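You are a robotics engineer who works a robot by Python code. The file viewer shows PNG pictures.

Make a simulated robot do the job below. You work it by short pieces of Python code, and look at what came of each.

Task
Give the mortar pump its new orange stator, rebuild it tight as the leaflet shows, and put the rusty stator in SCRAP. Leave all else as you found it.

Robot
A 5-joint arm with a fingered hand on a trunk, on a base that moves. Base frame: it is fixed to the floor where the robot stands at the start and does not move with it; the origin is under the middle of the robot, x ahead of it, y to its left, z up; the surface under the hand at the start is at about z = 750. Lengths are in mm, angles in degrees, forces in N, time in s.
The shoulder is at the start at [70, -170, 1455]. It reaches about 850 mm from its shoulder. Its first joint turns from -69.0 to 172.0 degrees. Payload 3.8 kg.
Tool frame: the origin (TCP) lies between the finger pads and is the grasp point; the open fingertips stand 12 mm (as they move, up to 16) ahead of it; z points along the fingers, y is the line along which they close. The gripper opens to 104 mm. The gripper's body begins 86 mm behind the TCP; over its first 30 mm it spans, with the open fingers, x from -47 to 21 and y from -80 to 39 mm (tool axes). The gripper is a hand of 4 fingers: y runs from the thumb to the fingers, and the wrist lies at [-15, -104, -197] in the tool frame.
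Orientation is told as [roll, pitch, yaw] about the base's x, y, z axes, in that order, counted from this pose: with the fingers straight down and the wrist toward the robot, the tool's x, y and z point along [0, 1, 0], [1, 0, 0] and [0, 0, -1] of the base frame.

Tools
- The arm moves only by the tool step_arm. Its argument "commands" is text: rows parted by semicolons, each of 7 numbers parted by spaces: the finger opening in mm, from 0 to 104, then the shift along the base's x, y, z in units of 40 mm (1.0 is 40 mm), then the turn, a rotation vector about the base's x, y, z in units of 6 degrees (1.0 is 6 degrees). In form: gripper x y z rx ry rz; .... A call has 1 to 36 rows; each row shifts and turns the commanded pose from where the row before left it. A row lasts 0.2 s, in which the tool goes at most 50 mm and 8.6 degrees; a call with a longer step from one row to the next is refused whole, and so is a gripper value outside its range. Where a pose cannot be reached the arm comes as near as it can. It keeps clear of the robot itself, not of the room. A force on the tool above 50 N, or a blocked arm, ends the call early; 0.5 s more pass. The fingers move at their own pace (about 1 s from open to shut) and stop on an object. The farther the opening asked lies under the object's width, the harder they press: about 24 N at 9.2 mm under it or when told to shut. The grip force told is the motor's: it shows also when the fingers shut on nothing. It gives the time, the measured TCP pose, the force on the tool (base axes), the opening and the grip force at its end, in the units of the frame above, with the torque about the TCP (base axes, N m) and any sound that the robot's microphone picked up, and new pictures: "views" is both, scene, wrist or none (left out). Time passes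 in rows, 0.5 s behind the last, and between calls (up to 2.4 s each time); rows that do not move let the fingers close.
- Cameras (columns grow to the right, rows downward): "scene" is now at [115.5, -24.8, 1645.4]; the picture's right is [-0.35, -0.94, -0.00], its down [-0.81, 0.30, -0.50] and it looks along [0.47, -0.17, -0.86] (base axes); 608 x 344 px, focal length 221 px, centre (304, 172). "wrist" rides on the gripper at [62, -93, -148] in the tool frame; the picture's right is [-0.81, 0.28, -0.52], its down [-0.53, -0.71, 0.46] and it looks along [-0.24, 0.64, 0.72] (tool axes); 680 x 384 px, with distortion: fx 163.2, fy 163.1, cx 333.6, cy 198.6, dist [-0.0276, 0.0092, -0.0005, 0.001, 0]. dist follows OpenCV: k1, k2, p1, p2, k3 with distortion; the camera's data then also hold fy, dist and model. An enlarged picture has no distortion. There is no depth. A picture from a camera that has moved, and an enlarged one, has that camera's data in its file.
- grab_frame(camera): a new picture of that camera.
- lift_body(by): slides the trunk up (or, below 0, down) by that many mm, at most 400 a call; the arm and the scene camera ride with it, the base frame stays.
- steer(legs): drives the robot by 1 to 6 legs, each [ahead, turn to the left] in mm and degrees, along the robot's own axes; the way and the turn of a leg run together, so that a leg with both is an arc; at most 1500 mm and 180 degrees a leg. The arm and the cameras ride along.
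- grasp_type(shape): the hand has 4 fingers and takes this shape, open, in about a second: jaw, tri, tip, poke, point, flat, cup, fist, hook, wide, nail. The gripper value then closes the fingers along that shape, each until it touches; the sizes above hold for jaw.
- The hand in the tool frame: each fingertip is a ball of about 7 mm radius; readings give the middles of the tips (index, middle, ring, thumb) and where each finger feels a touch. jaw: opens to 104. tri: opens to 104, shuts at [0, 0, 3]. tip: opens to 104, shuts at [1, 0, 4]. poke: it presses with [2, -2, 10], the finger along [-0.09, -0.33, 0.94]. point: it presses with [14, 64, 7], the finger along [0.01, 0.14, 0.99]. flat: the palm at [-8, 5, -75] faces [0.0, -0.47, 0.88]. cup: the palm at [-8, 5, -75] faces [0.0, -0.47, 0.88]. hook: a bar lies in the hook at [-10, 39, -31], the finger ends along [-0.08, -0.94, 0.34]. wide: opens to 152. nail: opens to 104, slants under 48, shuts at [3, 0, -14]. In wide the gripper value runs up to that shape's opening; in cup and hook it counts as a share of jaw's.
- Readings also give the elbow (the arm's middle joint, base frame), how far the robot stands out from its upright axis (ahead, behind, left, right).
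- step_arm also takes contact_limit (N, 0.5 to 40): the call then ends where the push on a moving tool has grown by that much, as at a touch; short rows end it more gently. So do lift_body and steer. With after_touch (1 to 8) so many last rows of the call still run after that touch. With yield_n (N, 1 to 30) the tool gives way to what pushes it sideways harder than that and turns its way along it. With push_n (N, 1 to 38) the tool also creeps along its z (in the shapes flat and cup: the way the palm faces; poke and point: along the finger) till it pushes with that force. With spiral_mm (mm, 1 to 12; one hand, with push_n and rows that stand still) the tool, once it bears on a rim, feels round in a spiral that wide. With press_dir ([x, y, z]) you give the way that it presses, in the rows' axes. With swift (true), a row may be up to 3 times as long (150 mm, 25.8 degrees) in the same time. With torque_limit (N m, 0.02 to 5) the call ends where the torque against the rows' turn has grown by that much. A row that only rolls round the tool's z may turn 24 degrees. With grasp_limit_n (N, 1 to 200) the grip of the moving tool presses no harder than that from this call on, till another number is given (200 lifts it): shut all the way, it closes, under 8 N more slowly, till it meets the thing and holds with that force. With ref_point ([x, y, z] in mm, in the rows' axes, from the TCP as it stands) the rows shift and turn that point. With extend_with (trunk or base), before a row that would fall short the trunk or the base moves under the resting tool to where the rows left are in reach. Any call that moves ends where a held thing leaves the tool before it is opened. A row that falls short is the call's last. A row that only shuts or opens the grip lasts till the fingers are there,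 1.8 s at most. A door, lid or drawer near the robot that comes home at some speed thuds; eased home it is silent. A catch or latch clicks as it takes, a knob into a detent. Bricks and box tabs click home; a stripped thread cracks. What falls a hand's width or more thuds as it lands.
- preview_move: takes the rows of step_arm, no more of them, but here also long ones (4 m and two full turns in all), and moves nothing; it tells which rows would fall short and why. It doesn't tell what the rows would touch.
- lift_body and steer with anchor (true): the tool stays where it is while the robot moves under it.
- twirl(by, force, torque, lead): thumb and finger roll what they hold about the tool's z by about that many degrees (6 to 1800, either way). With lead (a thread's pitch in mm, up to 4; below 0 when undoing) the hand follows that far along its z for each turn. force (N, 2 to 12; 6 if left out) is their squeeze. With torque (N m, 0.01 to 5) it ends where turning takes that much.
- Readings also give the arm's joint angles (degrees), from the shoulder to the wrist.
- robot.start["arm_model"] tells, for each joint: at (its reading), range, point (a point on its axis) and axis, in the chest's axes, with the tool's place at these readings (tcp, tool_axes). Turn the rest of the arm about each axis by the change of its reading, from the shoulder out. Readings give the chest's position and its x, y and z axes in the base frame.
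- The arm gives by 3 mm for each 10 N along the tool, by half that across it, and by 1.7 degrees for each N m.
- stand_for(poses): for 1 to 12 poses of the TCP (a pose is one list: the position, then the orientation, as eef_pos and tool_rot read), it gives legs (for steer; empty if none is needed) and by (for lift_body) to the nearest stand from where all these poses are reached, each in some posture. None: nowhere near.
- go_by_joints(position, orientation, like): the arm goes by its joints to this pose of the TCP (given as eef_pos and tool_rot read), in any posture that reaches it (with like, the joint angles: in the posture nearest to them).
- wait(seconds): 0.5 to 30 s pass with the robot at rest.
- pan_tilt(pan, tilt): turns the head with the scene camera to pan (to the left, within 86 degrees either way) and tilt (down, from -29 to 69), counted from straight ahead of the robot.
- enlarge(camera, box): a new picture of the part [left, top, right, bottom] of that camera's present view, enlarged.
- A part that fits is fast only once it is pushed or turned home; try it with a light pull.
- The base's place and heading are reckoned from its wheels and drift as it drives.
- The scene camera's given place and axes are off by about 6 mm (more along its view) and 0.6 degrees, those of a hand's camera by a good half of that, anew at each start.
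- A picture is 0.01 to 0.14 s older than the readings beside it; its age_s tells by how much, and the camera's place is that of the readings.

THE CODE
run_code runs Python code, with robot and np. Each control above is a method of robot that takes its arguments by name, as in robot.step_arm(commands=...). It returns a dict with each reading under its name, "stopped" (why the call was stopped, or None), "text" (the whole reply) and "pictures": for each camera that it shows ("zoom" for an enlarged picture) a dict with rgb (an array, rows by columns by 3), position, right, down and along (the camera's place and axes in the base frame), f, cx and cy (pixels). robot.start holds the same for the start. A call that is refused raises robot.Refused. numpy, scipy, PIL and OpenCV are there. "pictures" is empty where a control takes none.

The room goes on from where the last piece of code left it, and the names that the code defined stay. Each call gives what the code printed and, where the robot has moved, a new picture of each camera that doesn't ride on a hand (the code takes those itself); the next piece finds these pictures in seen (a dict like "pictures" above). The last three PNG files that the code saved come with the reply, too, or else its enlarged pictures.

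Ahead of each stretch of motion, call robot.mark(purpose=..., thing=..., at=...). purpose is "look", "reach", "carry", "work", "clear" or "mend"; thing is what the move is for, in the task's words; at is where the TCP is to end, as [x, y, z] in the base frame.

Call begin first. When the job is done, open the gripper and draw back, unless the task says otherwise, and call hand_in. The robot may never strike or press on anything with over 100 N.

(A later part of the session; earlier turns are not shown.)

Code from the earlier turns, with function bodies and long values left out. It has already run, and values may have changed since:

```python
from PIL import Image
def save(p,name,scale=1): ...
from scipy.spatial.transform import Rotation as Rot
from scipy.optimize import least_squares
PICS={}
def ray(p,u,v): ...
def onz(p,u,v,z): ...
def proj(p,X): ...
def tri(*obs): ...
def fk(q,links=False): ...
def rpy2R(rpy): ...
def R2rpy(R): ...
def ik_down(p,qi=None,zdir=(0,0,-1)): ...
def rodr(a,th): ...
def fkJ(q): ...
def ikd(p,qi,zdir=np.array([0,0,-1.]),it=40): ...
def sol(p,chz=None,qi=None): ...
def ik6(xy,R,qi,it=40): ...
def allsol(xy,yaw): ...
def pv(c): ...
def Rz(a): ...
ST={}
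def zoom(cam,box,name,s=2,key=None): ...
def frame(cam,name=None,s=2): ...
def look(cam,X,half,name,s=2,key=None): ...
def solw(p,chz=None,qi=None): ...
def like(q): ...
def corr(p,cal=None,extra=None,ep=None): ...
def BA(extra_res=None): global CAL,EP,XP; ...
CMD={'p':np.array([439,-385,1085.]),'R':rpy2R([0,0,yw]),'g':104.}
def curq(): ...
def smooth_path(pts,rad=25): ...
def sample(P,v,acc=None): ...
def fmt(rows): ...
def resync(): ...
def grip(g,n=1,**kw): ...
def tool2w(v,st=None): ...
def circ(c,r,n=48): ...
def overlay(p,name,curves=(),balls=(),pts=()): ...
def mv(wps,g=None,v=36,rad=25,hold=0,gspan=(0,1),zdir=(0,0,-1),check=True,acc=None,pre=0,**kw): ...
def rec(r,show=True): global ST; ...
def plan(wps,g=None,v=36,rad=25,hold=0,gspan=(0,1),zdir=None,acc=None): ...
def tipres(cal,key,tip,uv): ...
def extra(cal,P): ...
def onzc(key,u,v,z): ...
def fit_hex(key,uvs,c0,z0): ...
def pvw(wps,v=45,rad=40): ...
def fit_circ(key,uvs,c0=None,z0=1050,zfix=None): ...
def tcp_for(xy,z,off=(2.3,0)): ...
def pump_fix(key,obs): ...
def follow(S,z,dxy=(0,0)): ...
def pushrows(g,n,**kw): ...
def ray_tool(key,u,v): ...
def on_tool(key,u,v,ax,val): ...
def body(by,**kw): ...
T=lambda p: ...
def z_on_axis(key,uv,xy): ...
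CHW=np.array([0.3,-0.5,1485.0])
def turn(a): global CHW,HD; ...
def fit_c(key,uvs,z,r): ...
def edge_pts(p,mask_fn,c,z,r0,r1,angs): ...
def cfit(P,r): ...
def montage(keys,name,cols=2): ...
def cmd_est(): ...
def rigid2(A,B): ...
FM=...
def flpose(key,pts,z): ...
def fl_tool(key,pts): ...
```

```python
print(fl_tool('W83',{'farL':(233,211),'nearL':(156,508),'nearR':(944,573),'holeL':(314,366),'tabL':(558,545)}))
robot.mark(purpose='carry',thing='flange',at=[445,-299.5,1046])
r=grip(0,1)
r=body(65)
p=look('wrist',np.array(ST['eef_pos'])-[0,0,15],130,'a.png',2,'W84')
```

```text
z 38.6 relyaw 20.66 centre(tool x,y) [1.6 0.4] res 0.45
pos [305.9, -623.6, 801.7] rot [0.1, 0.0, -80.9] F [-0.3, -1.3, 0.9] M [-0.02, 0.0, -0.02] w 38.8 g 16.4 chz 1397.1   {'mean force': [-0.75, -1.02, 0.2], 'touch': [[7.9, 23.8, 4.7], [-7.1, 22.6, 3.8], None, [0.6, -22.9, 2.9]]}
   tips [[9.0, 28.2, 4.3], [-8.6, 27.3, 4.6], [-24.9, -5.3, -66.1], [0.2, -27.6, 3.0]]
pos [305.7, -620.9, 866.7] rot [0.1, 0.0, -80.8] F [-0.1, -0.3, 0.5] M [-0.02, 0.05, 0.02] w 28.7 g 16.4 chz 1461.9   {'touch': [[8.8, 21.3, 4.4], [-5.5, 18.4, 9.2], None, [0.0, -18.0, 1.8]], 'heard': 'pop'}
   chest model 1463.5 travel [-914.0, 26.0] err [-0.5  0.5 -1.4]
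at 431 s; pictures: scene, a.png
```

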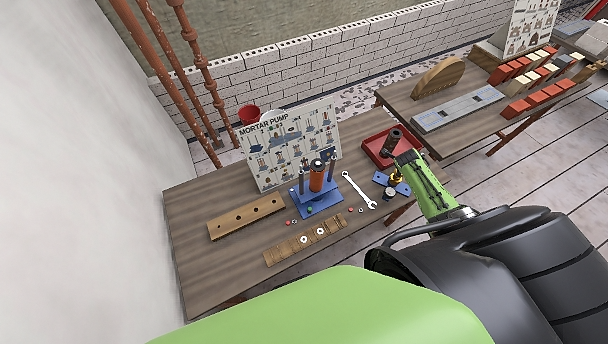

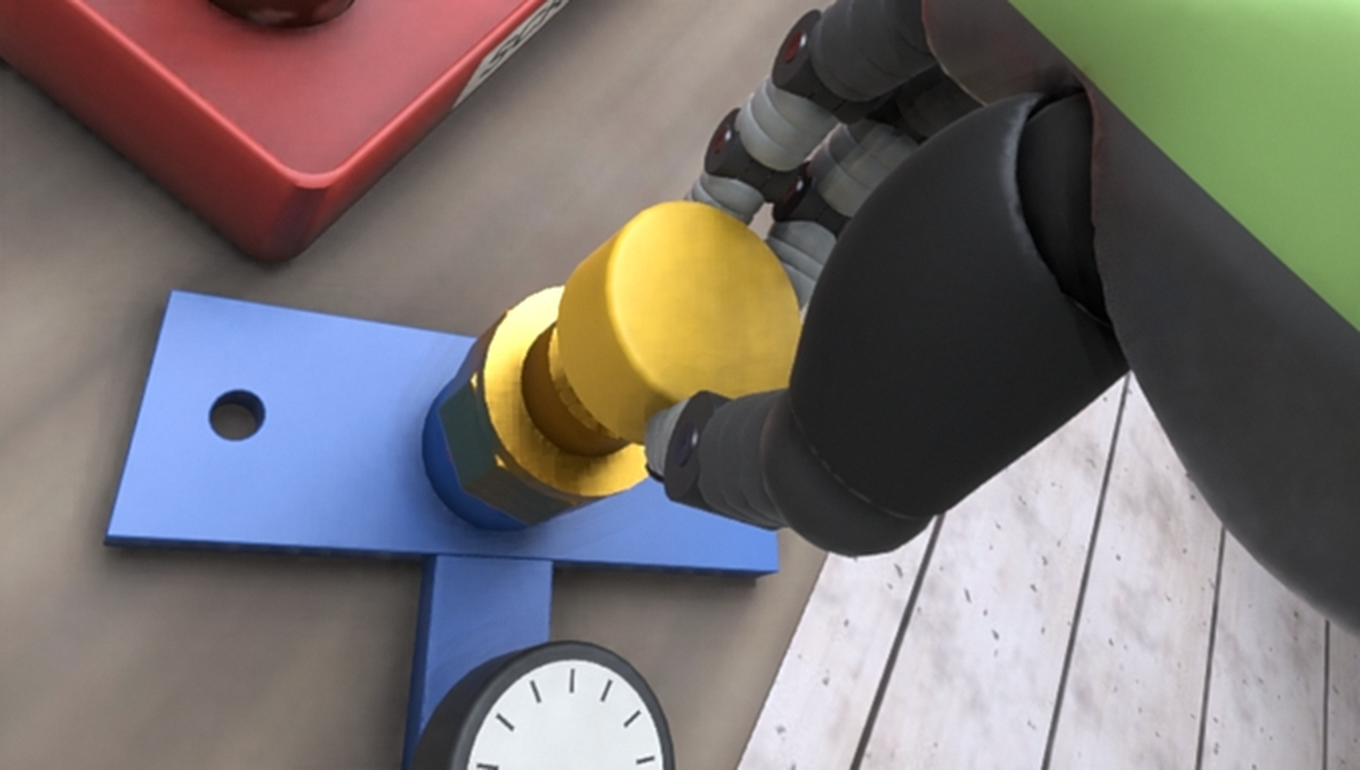

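```python
print(ST['fingertips'],ST['touch'])
p=look('wrist',np.array(ST['eef_pos'])-[0,0,25],65,'a.png',2,'W85')
p=look('scene',[307,-622,835],70,'b.png',2,'S85')
print(fl_tool.__name__)
for z in (762,):
    print(flpose('W84',{'farL':(172,290),'nearL':(108,535),'nearR':(778,571),'holeL':(237,415),'tabL':(438,555),'tabR':(552,560)},z))
```

```text
[[8.9, 24.4, 4.1], [-9.1, 20.3, 2.7], [-24.6, -4.3, -66.1], [-0.1, -20.0, 1.8]] [[8.8, 21.3, 4.4], [-5.5, 18.4, 9.2], None, [0.0, -18.0, 1.8]]
fl_tool
(np.float64(-59.719101000795135), array([ 313. , -624.9]), np.float64(0.5430842820484258), np.float64(1.001257586560309))
at 431 s; pictures: a.png, b.png
```

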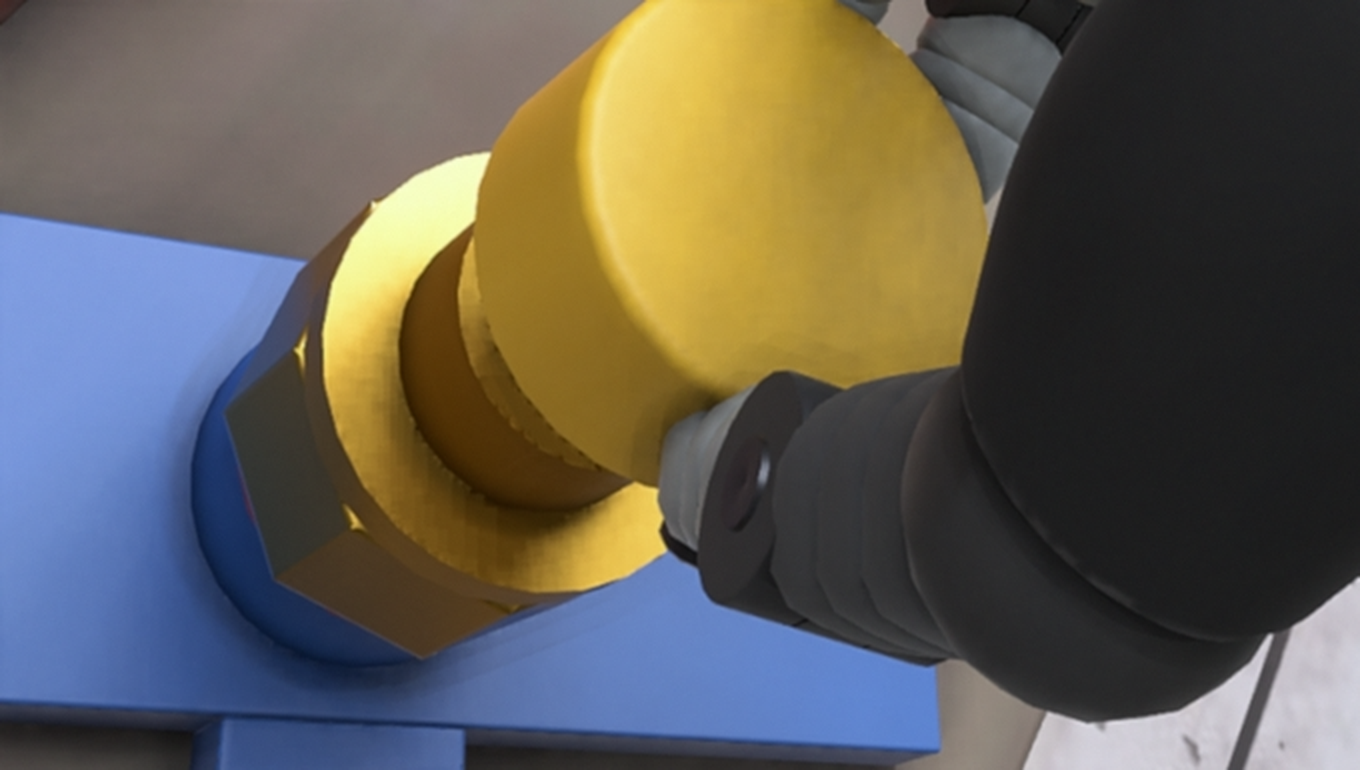

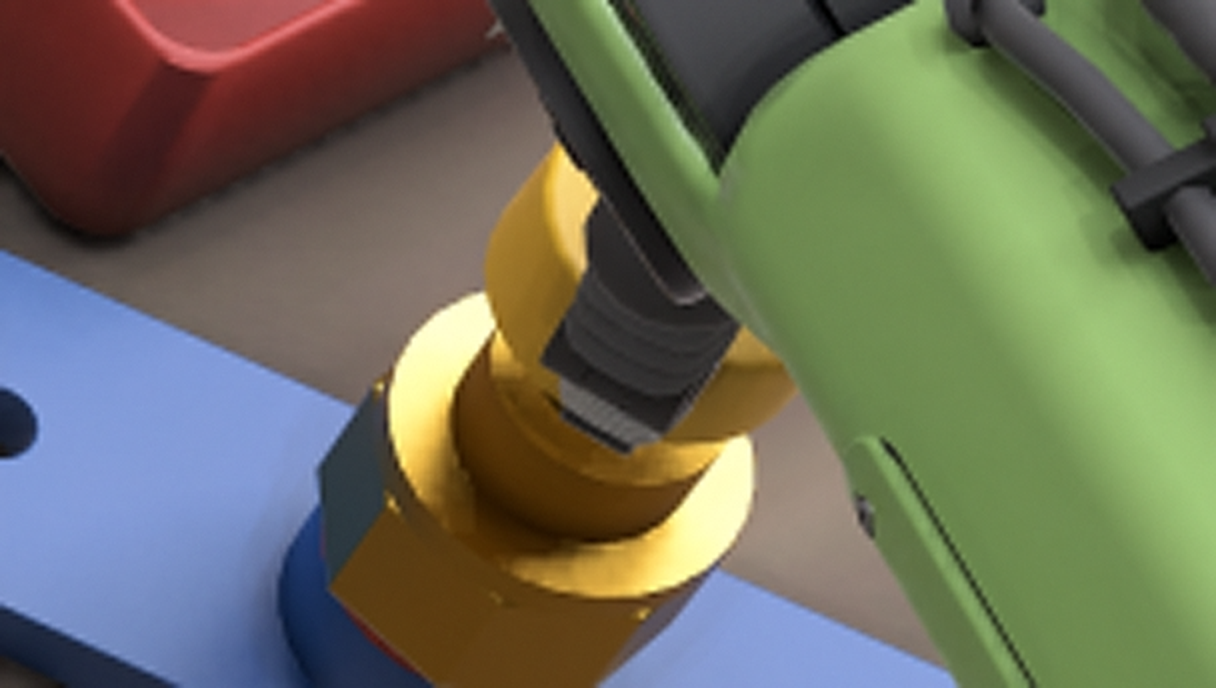

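```python
th,c,_,_=flpose('W85',{'nearR':(939,749),'tabL':(223,718),'tabR':(464,730)},762);print('W85 flange',th,c)
th,c,_,_=flpose('W84',{'farL':(172,290),'nearL':(108,535),'nearR':(778,571),'holeL':(237,415),'tabL':(438,555),'tabR':(552,560)},762)
print(PICS['W84']['position'],PICS['W85']['position'])
print('shoulder outer',fit_circ('W85',[(490,153),(410,180),(345,245),(323,340),(345,450),(420,545),(540,592),(630,578)],c0=c,z0=812))
print('spigot base',fit_circ('W85',[(425,265),(401,340),(420,430),(480,492),(550,510),(605,498)],c0=c,z0=812))
print('spigot top',fit_circ('W85',[(466,250),(458,300),(475,370),(520,432),(590,468)],c0=c,z0=828))
print('blue boss',fit_circ('W85',[(215,395),(192,480),(215,570),(280,640),(370,666)],c0=c,z0=765))
# seated cap in W80
c0=np.array([307.8,-621.9])
print('cap top seated',fit_circ('W80',[(676,322),(755,237),(848,345),(770,424),(700,258),(815,262)],c0=c0,z0=836))
print('cap bottom seated',fit_circ('W80',[(647,345),(655,385),(680,422),(720,441),(660,302)],c0=c0,z0=818))
print('shoulder outer',fit_circ('W80',[(690,257),(650,285),(632,335),(640,385),(680,438),(730,458),(770,447)],c0=c0,z0=818))
```

```text
W85 flange -59.16795350437195 [ 312.9 -624.3]
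[ 352.6 -520.4 1013.9] [ 352.6 -520.4 1013.9]
shoulder outer (array([ 24.1, 815.4]), np.float64(0.22))
spigot base (array([ 15.9, 815.4]), np.float64(0.23))
spigot top (array([ 16.4, 832.4]), np.float64(0.22))
blue boss (array([ 22.1, 764.4]), np.float64(0.08))
cap top seated (array([ 21.1, 835.7]), np.float64(0.29))
cap bottom seated (array([ 20.7, 816.3]), np.float64(0.16))
shoulder outer (array([ 24.2, 817. ]), np.float64(0.34))
at 431 s; pictures: none, as the robot has not moved
```

```python
import cv2
from scipy.spatial import ConvexHull
def sil(key,c,tilt,r,h,fil=1.5):
    a=np.linspace(0,2*np.pi,120,endpoint=False)
    prof=[(r,0)]+[(r-fil+fil*np.cos(t),h-fil+fil*np.sin(t)) for t in np.linspace(0,np.pi/2,4)]
    P=np.concatenate([np.c_[rr*np.cos(a),rr*np.sin(a),np.full_like(a,z)] for rr,z in prof])
    P=P@Rot.from_rotvec(np.radians([tilt[0],tilt[1],0])).as_matrix().T+c
    return proj(corr(PICS[key]),P)
def sil_res(key,uvs,*a,**k):
    H=ConvexHull(sil(key,*a,**k));return (np.array(uvs)@H.equations[:,:2].T+H.equations[:,2]).max(1)
U80=[(647,345),(655,385),(680,422),(720,441),(660,302),(700,260),(755,237),(815,262),(848,345),(840,305),(770,433)]
s=least_squares(lambda x:sil_res('W80',U80,[307.8,-621.9,x[0]],[0,0],x[1],x[2]),[816,20.5,20]);print('seated z0,r,h',s.x,np.abs(s.fun).max())
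rc,hc=s.x[1:]
U85=[(491,155),(477,230),(490,320),(540,410),(600,465),(655,486),(890,35),(930,80),(970,160),(987,230),(520,108),(560,75),(610,35)]
U84=[(640,212),(680,201),(740,218),(790,280),(803,325),(558,325),(590,405),(635,442),(575,268),(610,238)]
for r_,h_ in ((rc,hc),(20.5,20),(21,20),(20,19)):
    s=least_squares(lambda x:np.r_[sil_res('W85',U85,x[:3],x[3:],r_,h_),sil_res('W84',U84,x[:3],x[3:],r_,h_)*2],[306,-621,855,0,0]);print(round(r_,1),round(h_,1),s.x,np.abs(s.fun).max().round(1))
    s=least_squares(lambda x:np.r_[sil_res('W85',U85,x[:3],[0,0],r_,h_),sil_res('W84',U84,x[:3],[0,0],r_,h_)*2],[306,-621,855]);print('   untilted',s.x,np.abs(s.fun).max().round(1))
```

```text
seated z0,r,h [817.3  21.1  19.1] 1.855007386768989
21.1 19.1 [ 314.5 -621.1  854.7    0.2   -2.3] 6.1
   untilted [ 314.1 -621.3  854.2] 6.5
20.5 20 [ 315.3 -619.1  856.7    2.5   -2.7] 6.0
   untilted [ 314.8 -620.1  855.6] 7.3
21 20 [ 314.4 -621.3  853.6    1.7   -2.5] 6.1
   untilted [ 314.  -622.   852.7] 7.0
20 19 [ 316.3 -616.4  861.4    1.5   -2.5] 6.1
   untilted [ 315.9 -617.   860.6] 7.0
at 431 s; pictures: none, as the robot has not moved
```

```python
p=look('scene',[310,-623,790],150,'b.png',2,'S86')
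p=look('wrist',np.array(ST['eef_pos'])+[4,0,-5],60,'a.png',2,'W86')
from PIL import ImageDraw
im=Image.open('a.png').convert('RGB');d=ImageDraw.Draw(im)
S=sil('W86',np.array([314.5,-621.1,854.7]),[0.2,-2.3],21.1,19.1);H=ConvexHull(S);d.line([tuple(S[i]) for i in list(H.vertices)+[H.vertices[0]]],fill=(255,0,0))
R=rpy2R(ST['tool_rot'])
for t in ST['fingertips']:
    u=proj(corr(PICS['W86']),np.array(ST['eef_pos'])+R@t);d.ellipse([u[0]-5,u[1]-5,u[0]+5,u[1]+5],outline=(0,255,0),width=2)
im.save('a.png')
```

```text
at 431 s; pictures: b.png, a.png
```

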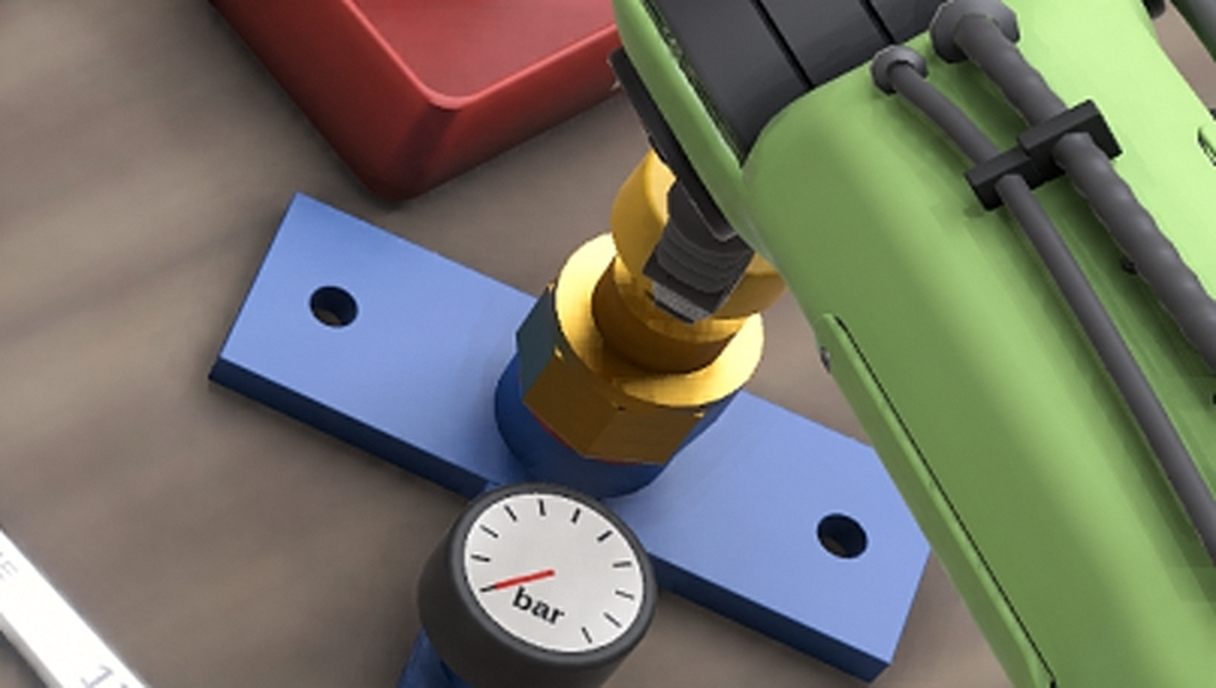

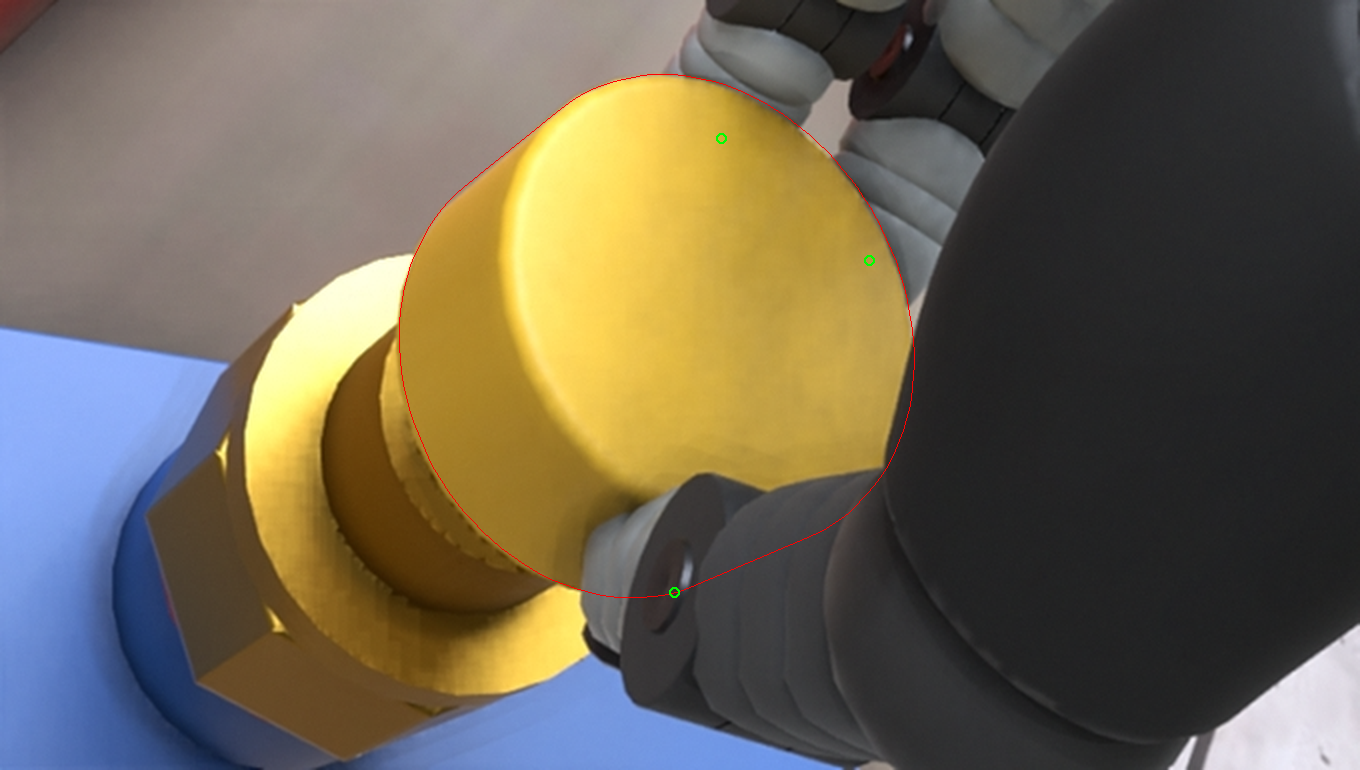

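```python
pts={'farL':(297,192),'nearL':(218,357),'nearR':(889,664),'holeL':(333,306),'holeR':(842,536)}
print('scene flange',flpose('S86',pts,762))
thw,cw,_,_=flpose('W84',{'farL':(172,290),'nearL':(108,535),'nearR':(778,571),'holeL':(237,415),'tabL':(438,555),'tabR':(552,560)},762)
ths,cs,_,_=flpose('S86',pts,762)
print(PICS['S85']['position'],PICS['S86']['position'])
off=np.r_[cs-cw,0]
US=[(485,265),(497,215),(555,148),(500,330),(540,385),(680,440),(740,430),(793,392)]
US2=[(612,222),(620,190),(652,150),(620,258),(645,290),(745,316),(785,297)]
def F(x): return np.r_[sil_res('W85',U85,x[:3],x[3:5],x[5],x[6]),sil_res('W84',U84,x[:3],x[3:5],x[5],x[6])*2,sil_res('S85',US,x[:3]+off,x[3:5],x[5],x[6])*1.5,sil_res('S86',US2,x[:3]+off,x[3:5],x[5],x[6])*2]
s=least_squares(F,[314,-621,855,0,0,21,19],loss='soft_l1',f_scale=2);print(s.x,np.abs(s.fun).max(),'spigot',cw,'d',s.x[:2]-cw)
print('spigot by scene',fit_circ('S85',[(452,410),(470,480),(530,528),(600,541),(670,520)],c0=cs,z0=816),fit_circ('S85',[(490,365),(510,425),(570,470),(640,486),(695,475)],c0=cs,z0=832))
```

```text
scene flange (np.float64(-59.47912290798374), array([ 312.3, -626.5]), np.float64(0.5091794269092134), np.float64(1.0033195665830785))
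[ 109.4  -44.6 1653.2] [ 109.4  -44.6 1653.2]
[ 314.6 -621.4  853.     0.3   -2.9   20.8   20.7] 9.4679556217514 spigot [ 313.  -624.9] d [1.6 3.5]
spigot by scene (array([ 16.1, 815.1]), np.float64(0.26)) (array([ 16. , 830.3]), np.float64(0.24))
at 431 s; pictures: none, as the robot has not moved
```

```python
robot.mark(purpose='mend',thing='yellow cap',at=[304,-624.4,830])
p0=CMD['p'].copy()
r=mv([p0+[-1.6,-3.5,-10],p0+[-1.6,-3.5,-18]],v=6,acc=5,rad=4)
p=look('wrist',np.array(ST['eef_pos'])+[4,0,-15],65,'a.png',2,'W87')
p=look('scene',[310,-623,830],70,'b.png',2,'S87')
```

```text
pos [305.8, -625.6, 849.5] rot [0.1, 0.0, -77.5] F [0.3, -0.3, -0.6] M [-0.01, 0.02, -0.02] w 28.9 g 17.2 chz 1461.9   {'touch': [[9.4, 20.9, 4.3], [-5.1, 17.8, 9.1], None, [1.1, -19.1, 1.8]]}
   rows 4 err [ 1.2 -0.7 -0.6] [ 0.1 -0.  -0.3]
at 433 s; pictures: scene, a.png, b.png
```

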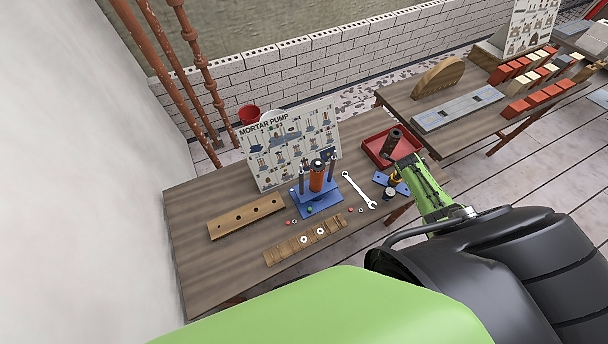

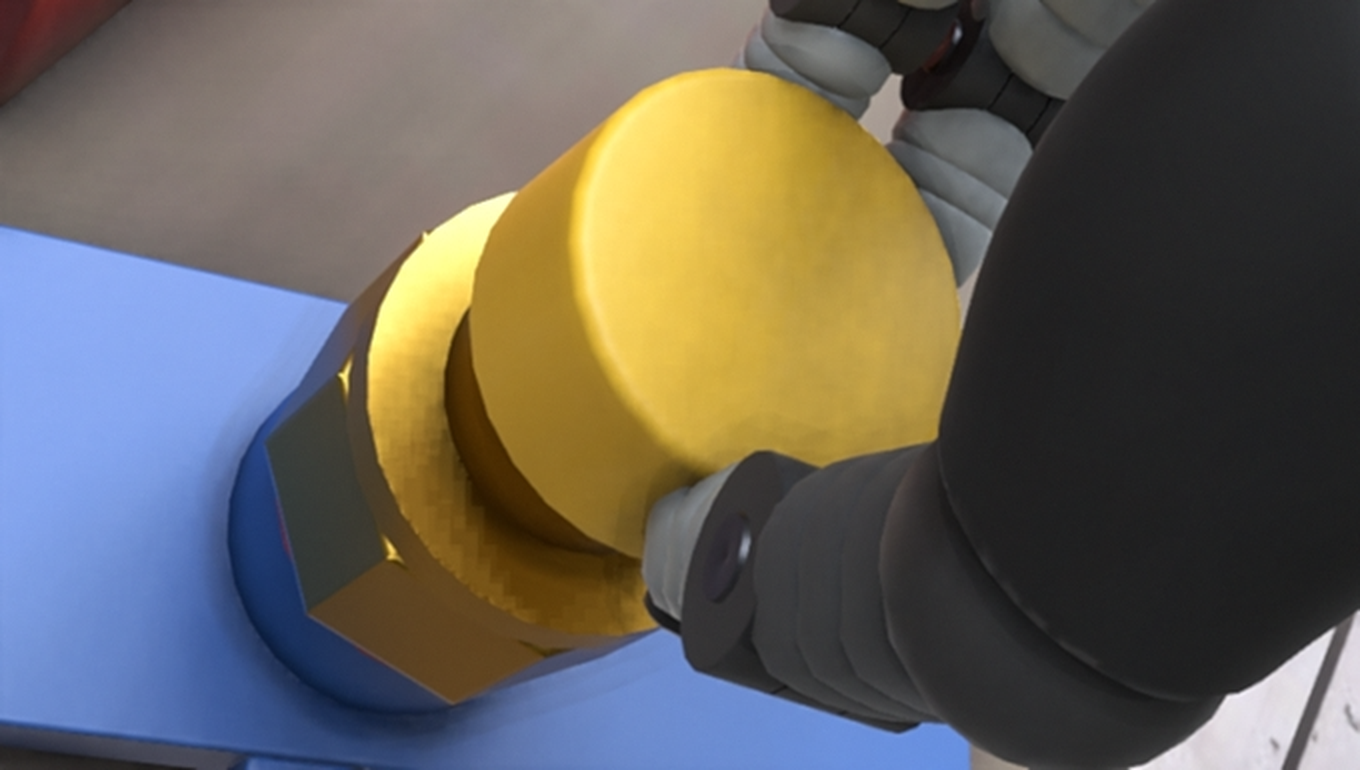

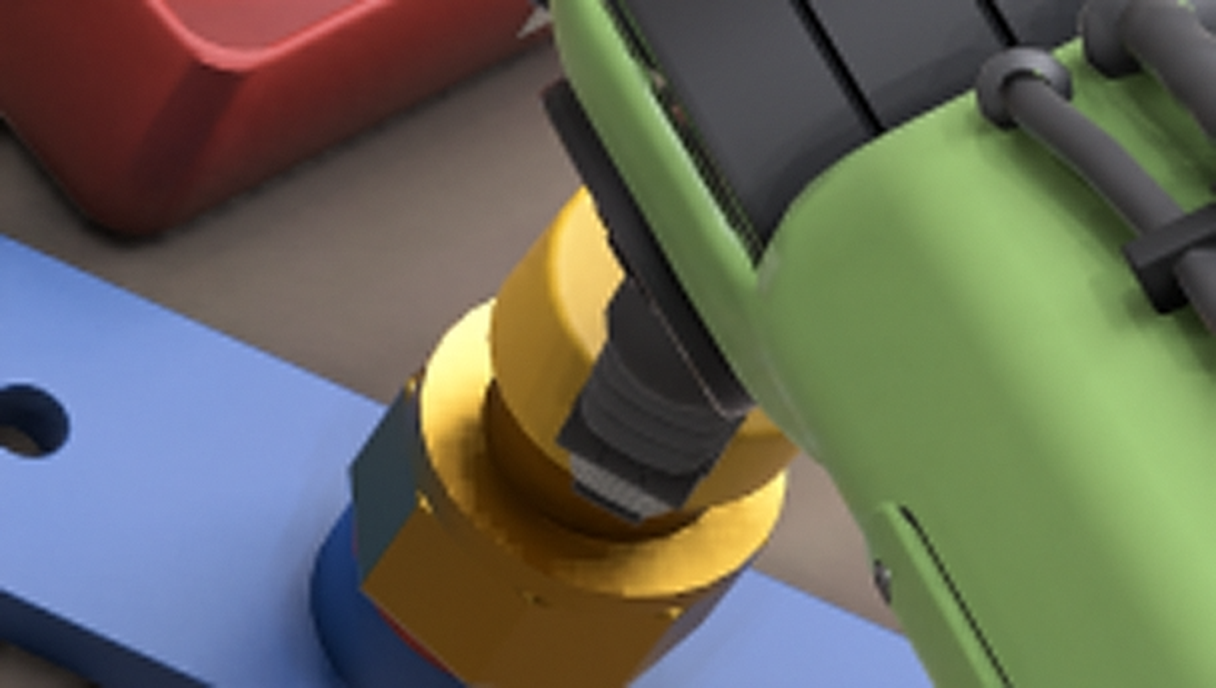

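```python
cw,_=fit_c('W87',[(515,192),(450,220),(385,290),(367,380),(385,480),(440,565),(560,630),(650,631)],815.6,24.1)
cs,_=fit_c('S87',[(485,303),(435,350),(421,420),(450,505),(560,585),(670,598),(760,555),(786,490)],815.6,24.1)
print(cw,cs,fit_c('W87',[(465,320),(445,385),(470,470),(530,530),(595,553)],815.6,16))
off=np.r_[cs-cw,0]
U=[(495,225),(470,310),(490,410),(545,495),(630,555),(560,155),(640,92),(730,68),(820,97),(905,170),(955,275)]
US=[(490,340),(505,275),(580,195),(505,405),(545,455),(700,506),(760,485),(795,455)]
def F(x): return np.r_[sil_res('W87',U,x[:3],x[3:5],x[5],x[6]),sil_res('S87',US,x[:3]+off,x[3:5],x[5],x[6])*1.5,(x[5]-20.8)*10,(x[6]-20)*5]
s=least_squares(F,[314,-624,835,0,0,21,20],loss='soft_l1',f_scale=2);print(s.x,np.abs(s.fun).max(),'d',s.x[:2]-cw)
```

```text
[ 313.  -626.3] [ 311.7 -625.5] (array([ 312.8, -626.7]), 0.16)
[ 313.7 -624.4  836.9    1.    -4.1   20.9   20.1] 3.6133085682533874 d [0.7 1.9]
at 433 s; pictures: none, as the robot has not moved
```

```python
p0=CMD['p'].copy()
r=mv([p0+[-0.4,-1.6,-2],p0+[-0.4,-1.6,-27]],v=3,acc=3,rad=1,contact_limit=20)
print(ST['fingertips'])
p=look('wrist',np.array(ST['eef_pos'])+[4,0,-10],65,'a.png',2,'W88')
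p=look('scene',[310,-623,830],70,'b.png',2,'S88')
```

```text
pos [305.6, -628.6, 828.4] rot [0.3, -0.5, -72.3] F [-1.7, 3.3, 14.2] M [-0.05, 0.0, -0.02] w 29.0 g 23.9 chz 1463.7   {'touch': [[9.8, 21.2, 4.1], [-6.0, 16.3, 10.3], None, [1.4, -19.3, 2.5]], 'heard': 'snap'}
   rows 10 err [ 1.4 -2.1  5.3] [ 0.3 -0.5 -0.3]
[[8.9, 24.4, 4.1], [-9.4, 19.2, 2.9], [-24.6, -4.3, -66.1], [1.2, -20.5, 2.5]]
at 435 s; pictures: scene, a.png, b.png
```

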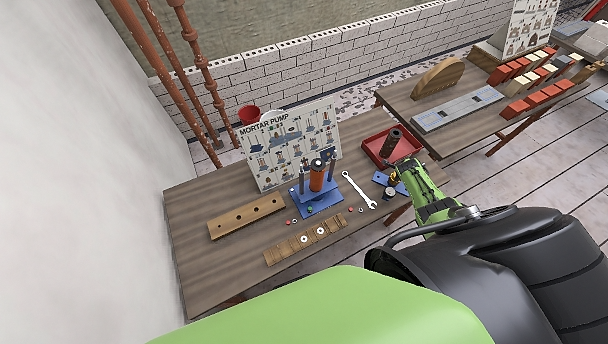

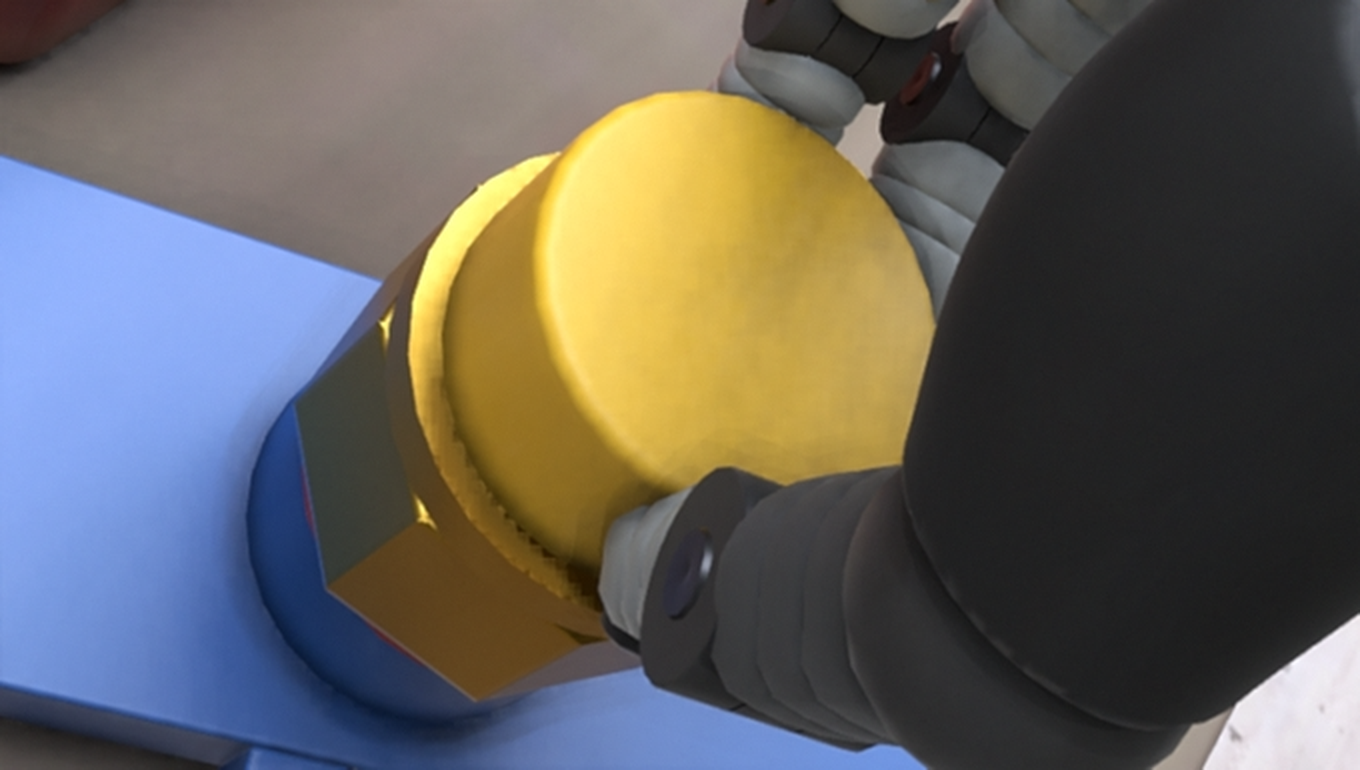

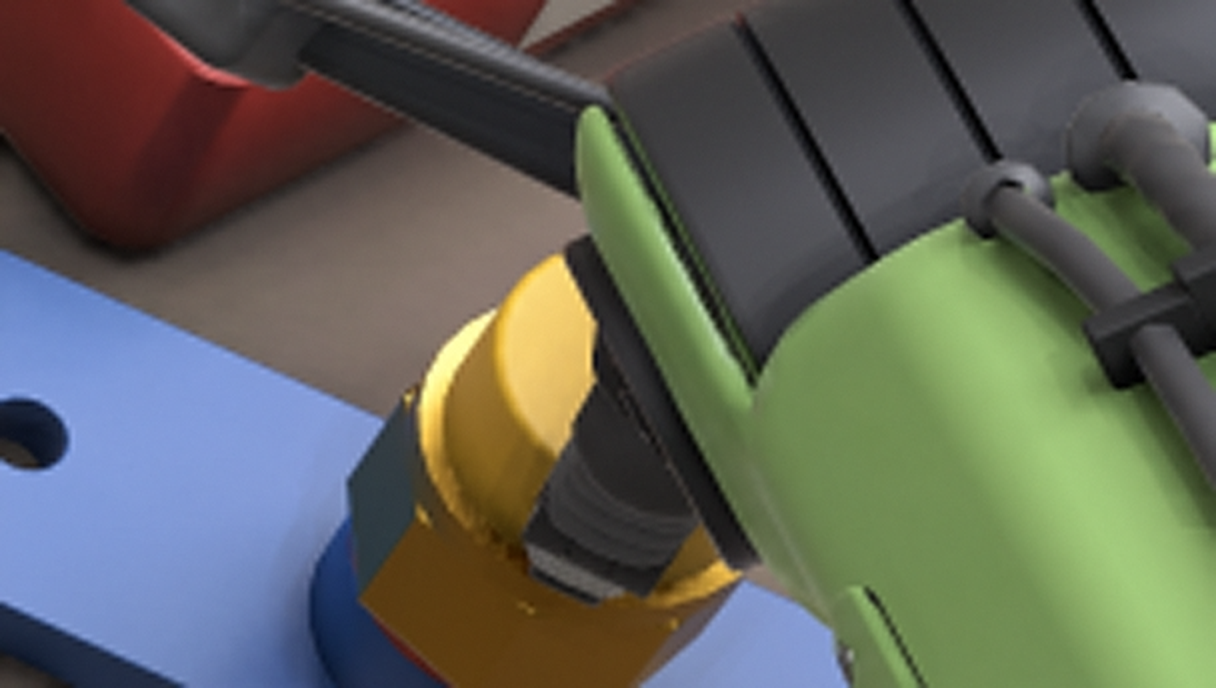

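```python
p0=CMD['p'].copy()
r=mv([p0+[0.3,0,5.8]],v=3,acc=3,hold=2)
r=grip(50,1)
print(cmd_est(),CMD['p'])
p=look('wrist',[312,-626,795],140,'a.png',2,'W89')
```

```text
pos [305.1, -627.8, 828.9] rot [0.1, -0.1, -73.1] F [0.9, 1.7, 2.3] M [-0.09, -0.02, 0.01] w 28.7 g 24.1 chz 1461.9   {'mean force': [0.76, 1.67, 2.17], 'touch': [[9.0, 20.7, 4.2], [-5.4, 16.6, 9.7], None, [2.5, -18.8, 2.7]]}
   rows 4 err [ 0.6 -1.3  0. ] [ 0.1 -0.1 -0.1]
pos [304.7, -627.8, 827.5] rot [0.1, 0.0, -73.1] F [0.7, -0.7, -0.1] M [0.0, -0.03, 0.0] w 49.4 g 0.0 chz 1462.5   {'mean force': [0.19, 0.64, 0.37]}
   tips [[7.4, 32.1, 3.9], [-8.6, 32.6, 4.3], [-25.2, -7.4, -56.9], [-0.3, -33.2, 3.0]]
[ 304.4 -627.   826.8] [ 304.5 -626.5  828.9]
at 438 s; pictures: scene, a.png
```

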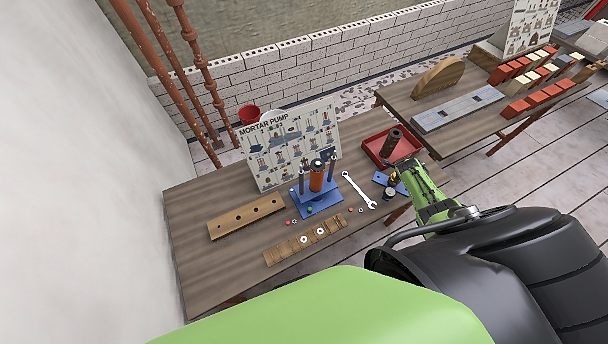

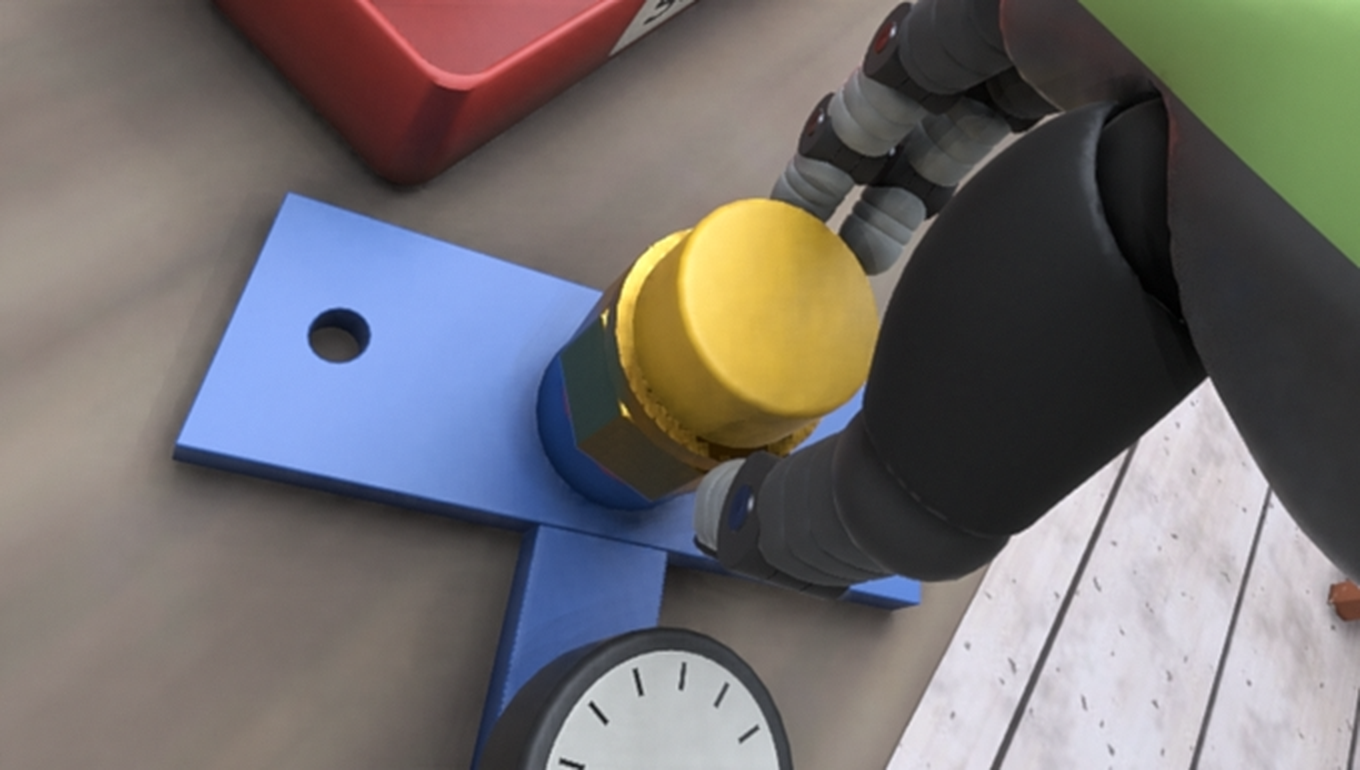

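```python
pts={'farL':(289,192),'nearL':(176,444),'nearR':(921,602),'holeL':(339,335),'tabL':(541,526),'tabR':(667,550)}
print(flpose('W89',pts,762))
def fl_tool(key,pts,zr=(30,75)):
    best=None
    for z in np.arange(*zr,0.1):
        B=np.array([on_tool(key,*uv,2,z) for uv in pts.values()])
        th,t,e,s=rigid2([FM[n] for n in pts],np.c_[B[:,1],B[:,0]])
        if best is None or abs(s-1)<best[0]: best=(abs(s-1),z,th,t[::-1],e)
    print('z %.1f relyaw %.2f centre(tool x,y) %s res %.2f'%best[1:]);return best[1:]
z,ry,ct,_=fl_tool('W89',pts)
print(CHW,CMD['p'],R2rpy(CMD['R']),solw(CMD['p'])[2])
cw=CMD['p']+CMD['R']@[ct[0],ct[1],z];yf=R2rpy(CMD['R'])[2]+ry;print('flange in CMD frame',cw,yf)
tgt=cw-rpy2R([0,0,yf-21.4])@[0,1.0,38.0];print(tgt)
for chz in (1385,1390,1395,1400,1405):
    q,e,yw=solw(tgt,chz);print(chz,q.round(1),round(e,2),round(yw,2),'want',round(yf-21.4,2))
```

```text
(np.float64(-59.54090489382789), array([ 312.5, -625.8]), np.float64(0.8738256401913418), np.float64(1.0098144597287984))
z 63.4 relyaw 13.59 centre(tool x,y) [ 8.3 -0.4] res 0.60
[   0.3   -0.5 1463.5] [ 304.5 -626.5  828.9] [  0.   0. -73.] -73.01847114676045
flange in CMD frame [ 312.3 -623.7  765.5] -59.42688552905172
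[ 312.1 -622.7  803.5]
1385 [  5.9  35.4  60.1 -54.9  73.1] 0.0 -83.36 want -80.83
1390 [  6.   35.1  58.8 -53.   71.9] 0.0 -82.03 want -80.83
1395 [  6.2  34.8  57.5 -51.1  70.7] 0.0 -80.75 want -80.83
1400 [  6.4  34.6  56.1 -49.2  69.6] 0.0 -79.52 want -80.83
1405 [  6.8  34.3  54.6 -47.3  68.4] 0.0 -78.33 want -80.83
at 438 s; pictures: none, as the robot has not moved
```

```python
robot.mark(purpose='mend',thing='flange',at=[312,-625,801])
p0=CMD['p'].copy()
r=mv([p0+[2,1,18],[312.1,-623.2,872]],g=53,v=14,acc=8,rad=10)
p=look('wrist',[312,-626,795],150,'a.png',2,'W90')
```

```text
pos [311.0, -624.6, 869.8] rot [0.4, -0.1, -80.9] F [-0.5, 0.0, 0.4] M [-0.02, -0.01, -0.04] w 52.0 g 0.1 chz 1462.5   
   rows 4 err [-1.1 -1.4 -2.2] [ 0.4 -0.1 -0.1]
at 439 s; pictures: scene, a.png
```

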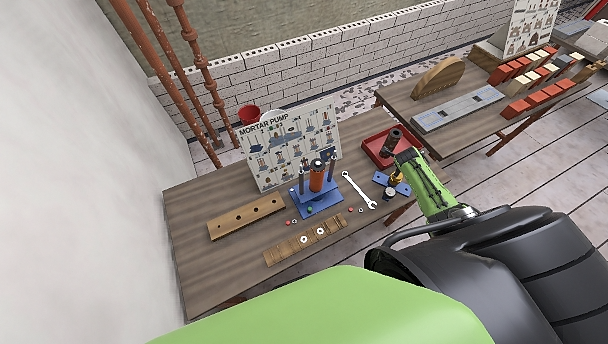

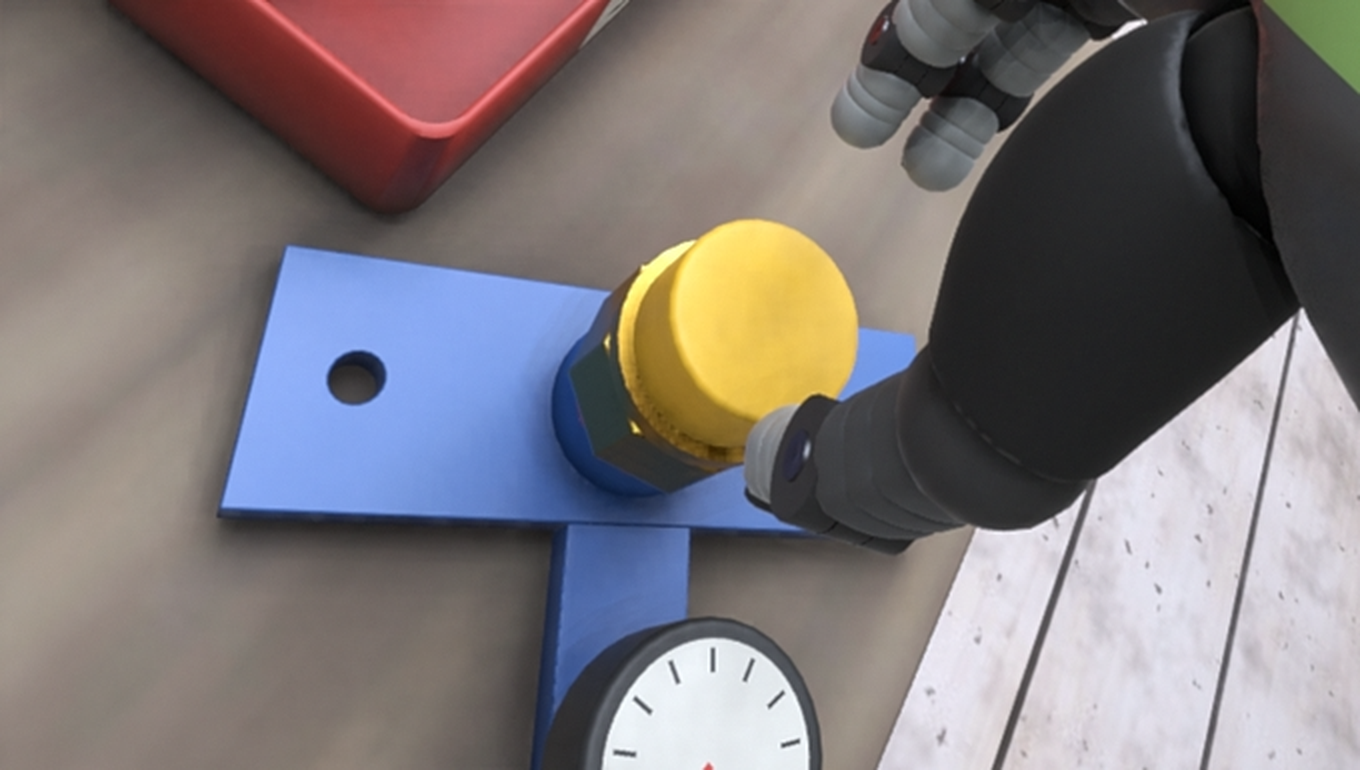

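```python
pts={'farL':(288,246),'nearL':(221,508),'farR':(914,337),'holeL':(357,377),'tabL':(570,523),'tabR':(689,528)}
th,c,e,s=flpose('W90',pts,762);print(th,c,e,s)
R=rpy2R([0,0,ST['tool_rot'][2]]);print('centre in tool',(R.T@(np.r_[c,0]-np.r_[ST['eef_pos'][:2],0]))[:2],'relyaw',th-ST['tool_rot'][2])
s=least_squares(lambda x:sil_res('W90',[(635,335),(645,380),(670,420),(710,443),(655,285),(700,238),(752,219),(820,245),(858,335),(848,290)],[c[0],c[1],x[0]],[0,0],20.9,20.0),[816]);print('cap bottom z',s.x)
s=least_squares(lambda x:sil_res('W80',U80,[307.8,-621.9,x[0]],[0,0],20.9,20.0),[816]);print('as before',s.x)
```

```text
-59.744470232255274 [ 312.5 -625.8] 0.5505947205169832 1.0003062786770962
centre in tool [1.3 1.4] relyaw 21.15552976774473
cap bottom z [816.2]
as before [816.7]
at 439 s; pictures: none, as the robot has not moved
```

```python
r=body(-69.5,contact_limit=6)
p=look('wrist',[312,-626,790],130,'a.png',2,'W91')
```

```text
pos [312.6, -624.6, 801.5] rot [0.4, -0.1, -80.8] F [-0.3, -0.4, -0.3] M [0.03, 0.0, 0.02] w 52.0 g 0.0 chz 1394.2   
   chest model 1394.0 travel [-845.0, 95.0] err [ 0.5 -1.4 -1. ]
at 444 s; pictures: scene, a.png
```

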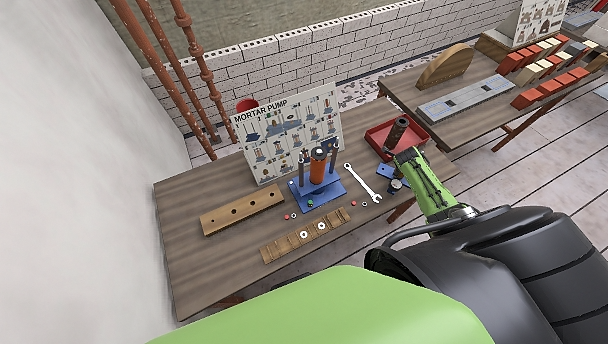

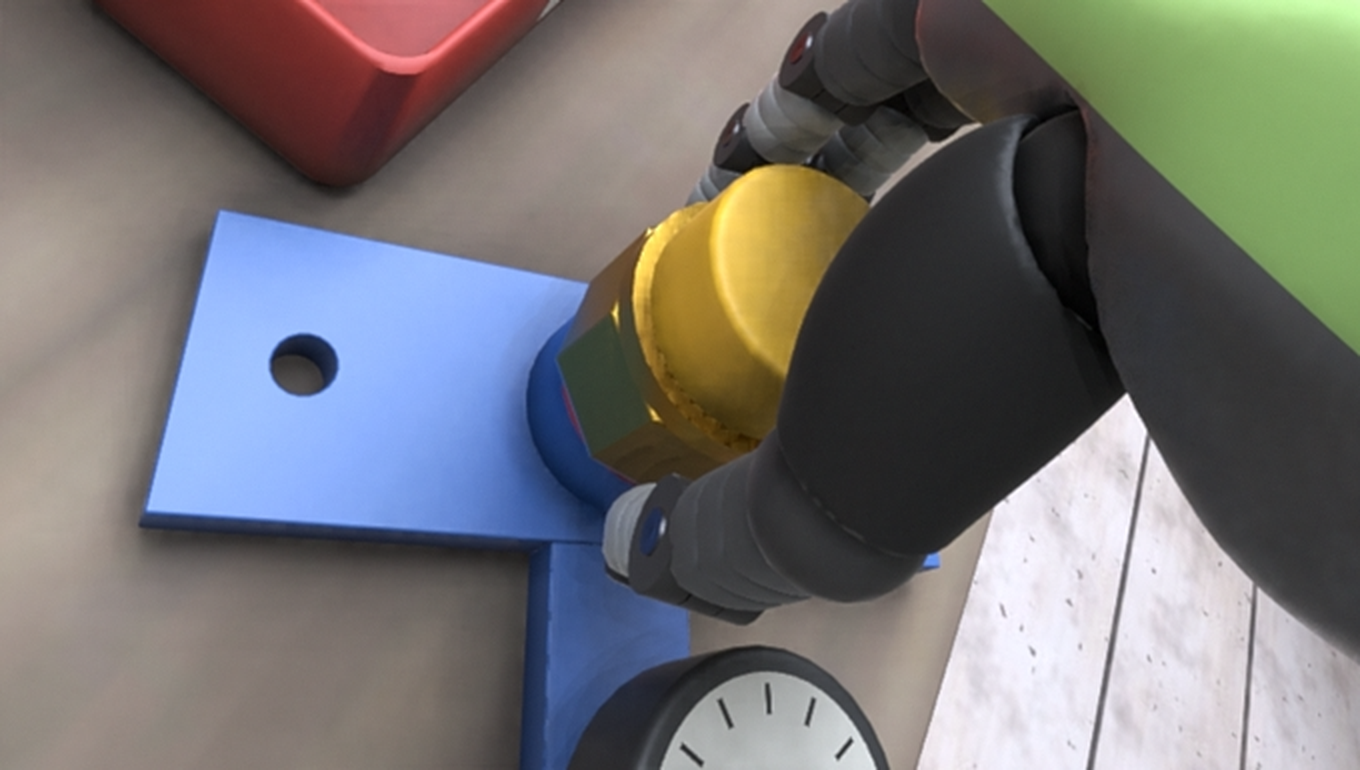

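```python
fl_tool('W91',{'farL':(219,210),'nearL':(145,511),'nearR':(939,567),'holeL':(304,365),'tabL':(551,541)})
print(ST['fingertips'])
```

```text
z 37.5 relyaw 21.12 centre(tool x,y) [0.  0.5] res 0.18
[[7.8, 33.4, 4.3], [-8.7, 33.6, 3.6], [-25.2, -7.4, -56.9], [-0.1, -33.8, 2.9]]
at 444 s; pictures: none, as the robot has not moved
```

```python
r=grip(0,2,grasp_limit_n=200)
```

```text
pos [312.4, -624.7, 801.0] rot [0.4, 0.0, -80.8] F [-1.2, -1.6, -0.1] M [0.03, -0.01, -0.02] w 39.5 g 24.3 chz 1394.2   {'mean force': [-0.13, -1.08, -0.09], 'touch': [[7.9, 25.4, 4.0], [-8.0, 24.0, 5.0], None, [1.4, -22.5, 3.1]]}
   tips [[8.6, 29.4, 3.6], [-9.3, 27.9, 4.7], [-24.7, -5.5, -63.2], [0.2, -27.1, 3.2]]
at 445 s; pictures: scene
```

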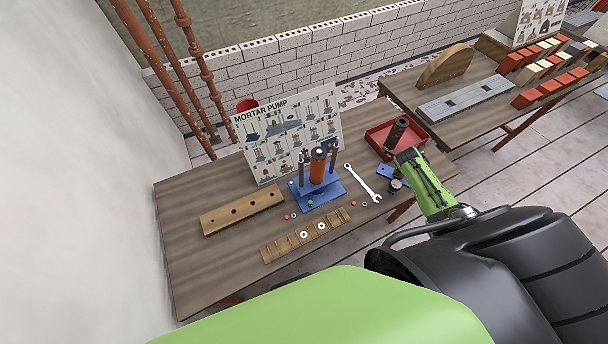

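```python
robot.mark(purpose='carry',thing='flange',at=[445,-299.5,1046])
r=body(9,contact_limit=30)
print(ST['fingertips'])
p=look('wrist',[312,-626,795],130,'a.png',2,'W92')
```

```text
pos [310.6, -624.8, 805.0] rot [0.3, 0.2, -80.8] F [-0.2, -0.4, -14.3] M [-0.09, -0.02, 0.01] w 37.0 g 24.4 chz 1399.6   {'touch': [[8.3, 23.5, 5.0], [-6.3, 22.0, 4.3], None, [0.9, -23.2, 3.4]]}
   chest model 1403.0 travel [-854.0, 86.0] err [-1.5 -1.6 -6.5]
[[8.6, 29.4, 3.6], [-9.3, 27.9, 4.7], [-25.1, -5.5, -65.1], [0.8, -28.6, 3.0]]
at 447 s; pictures: scene, a.png
```

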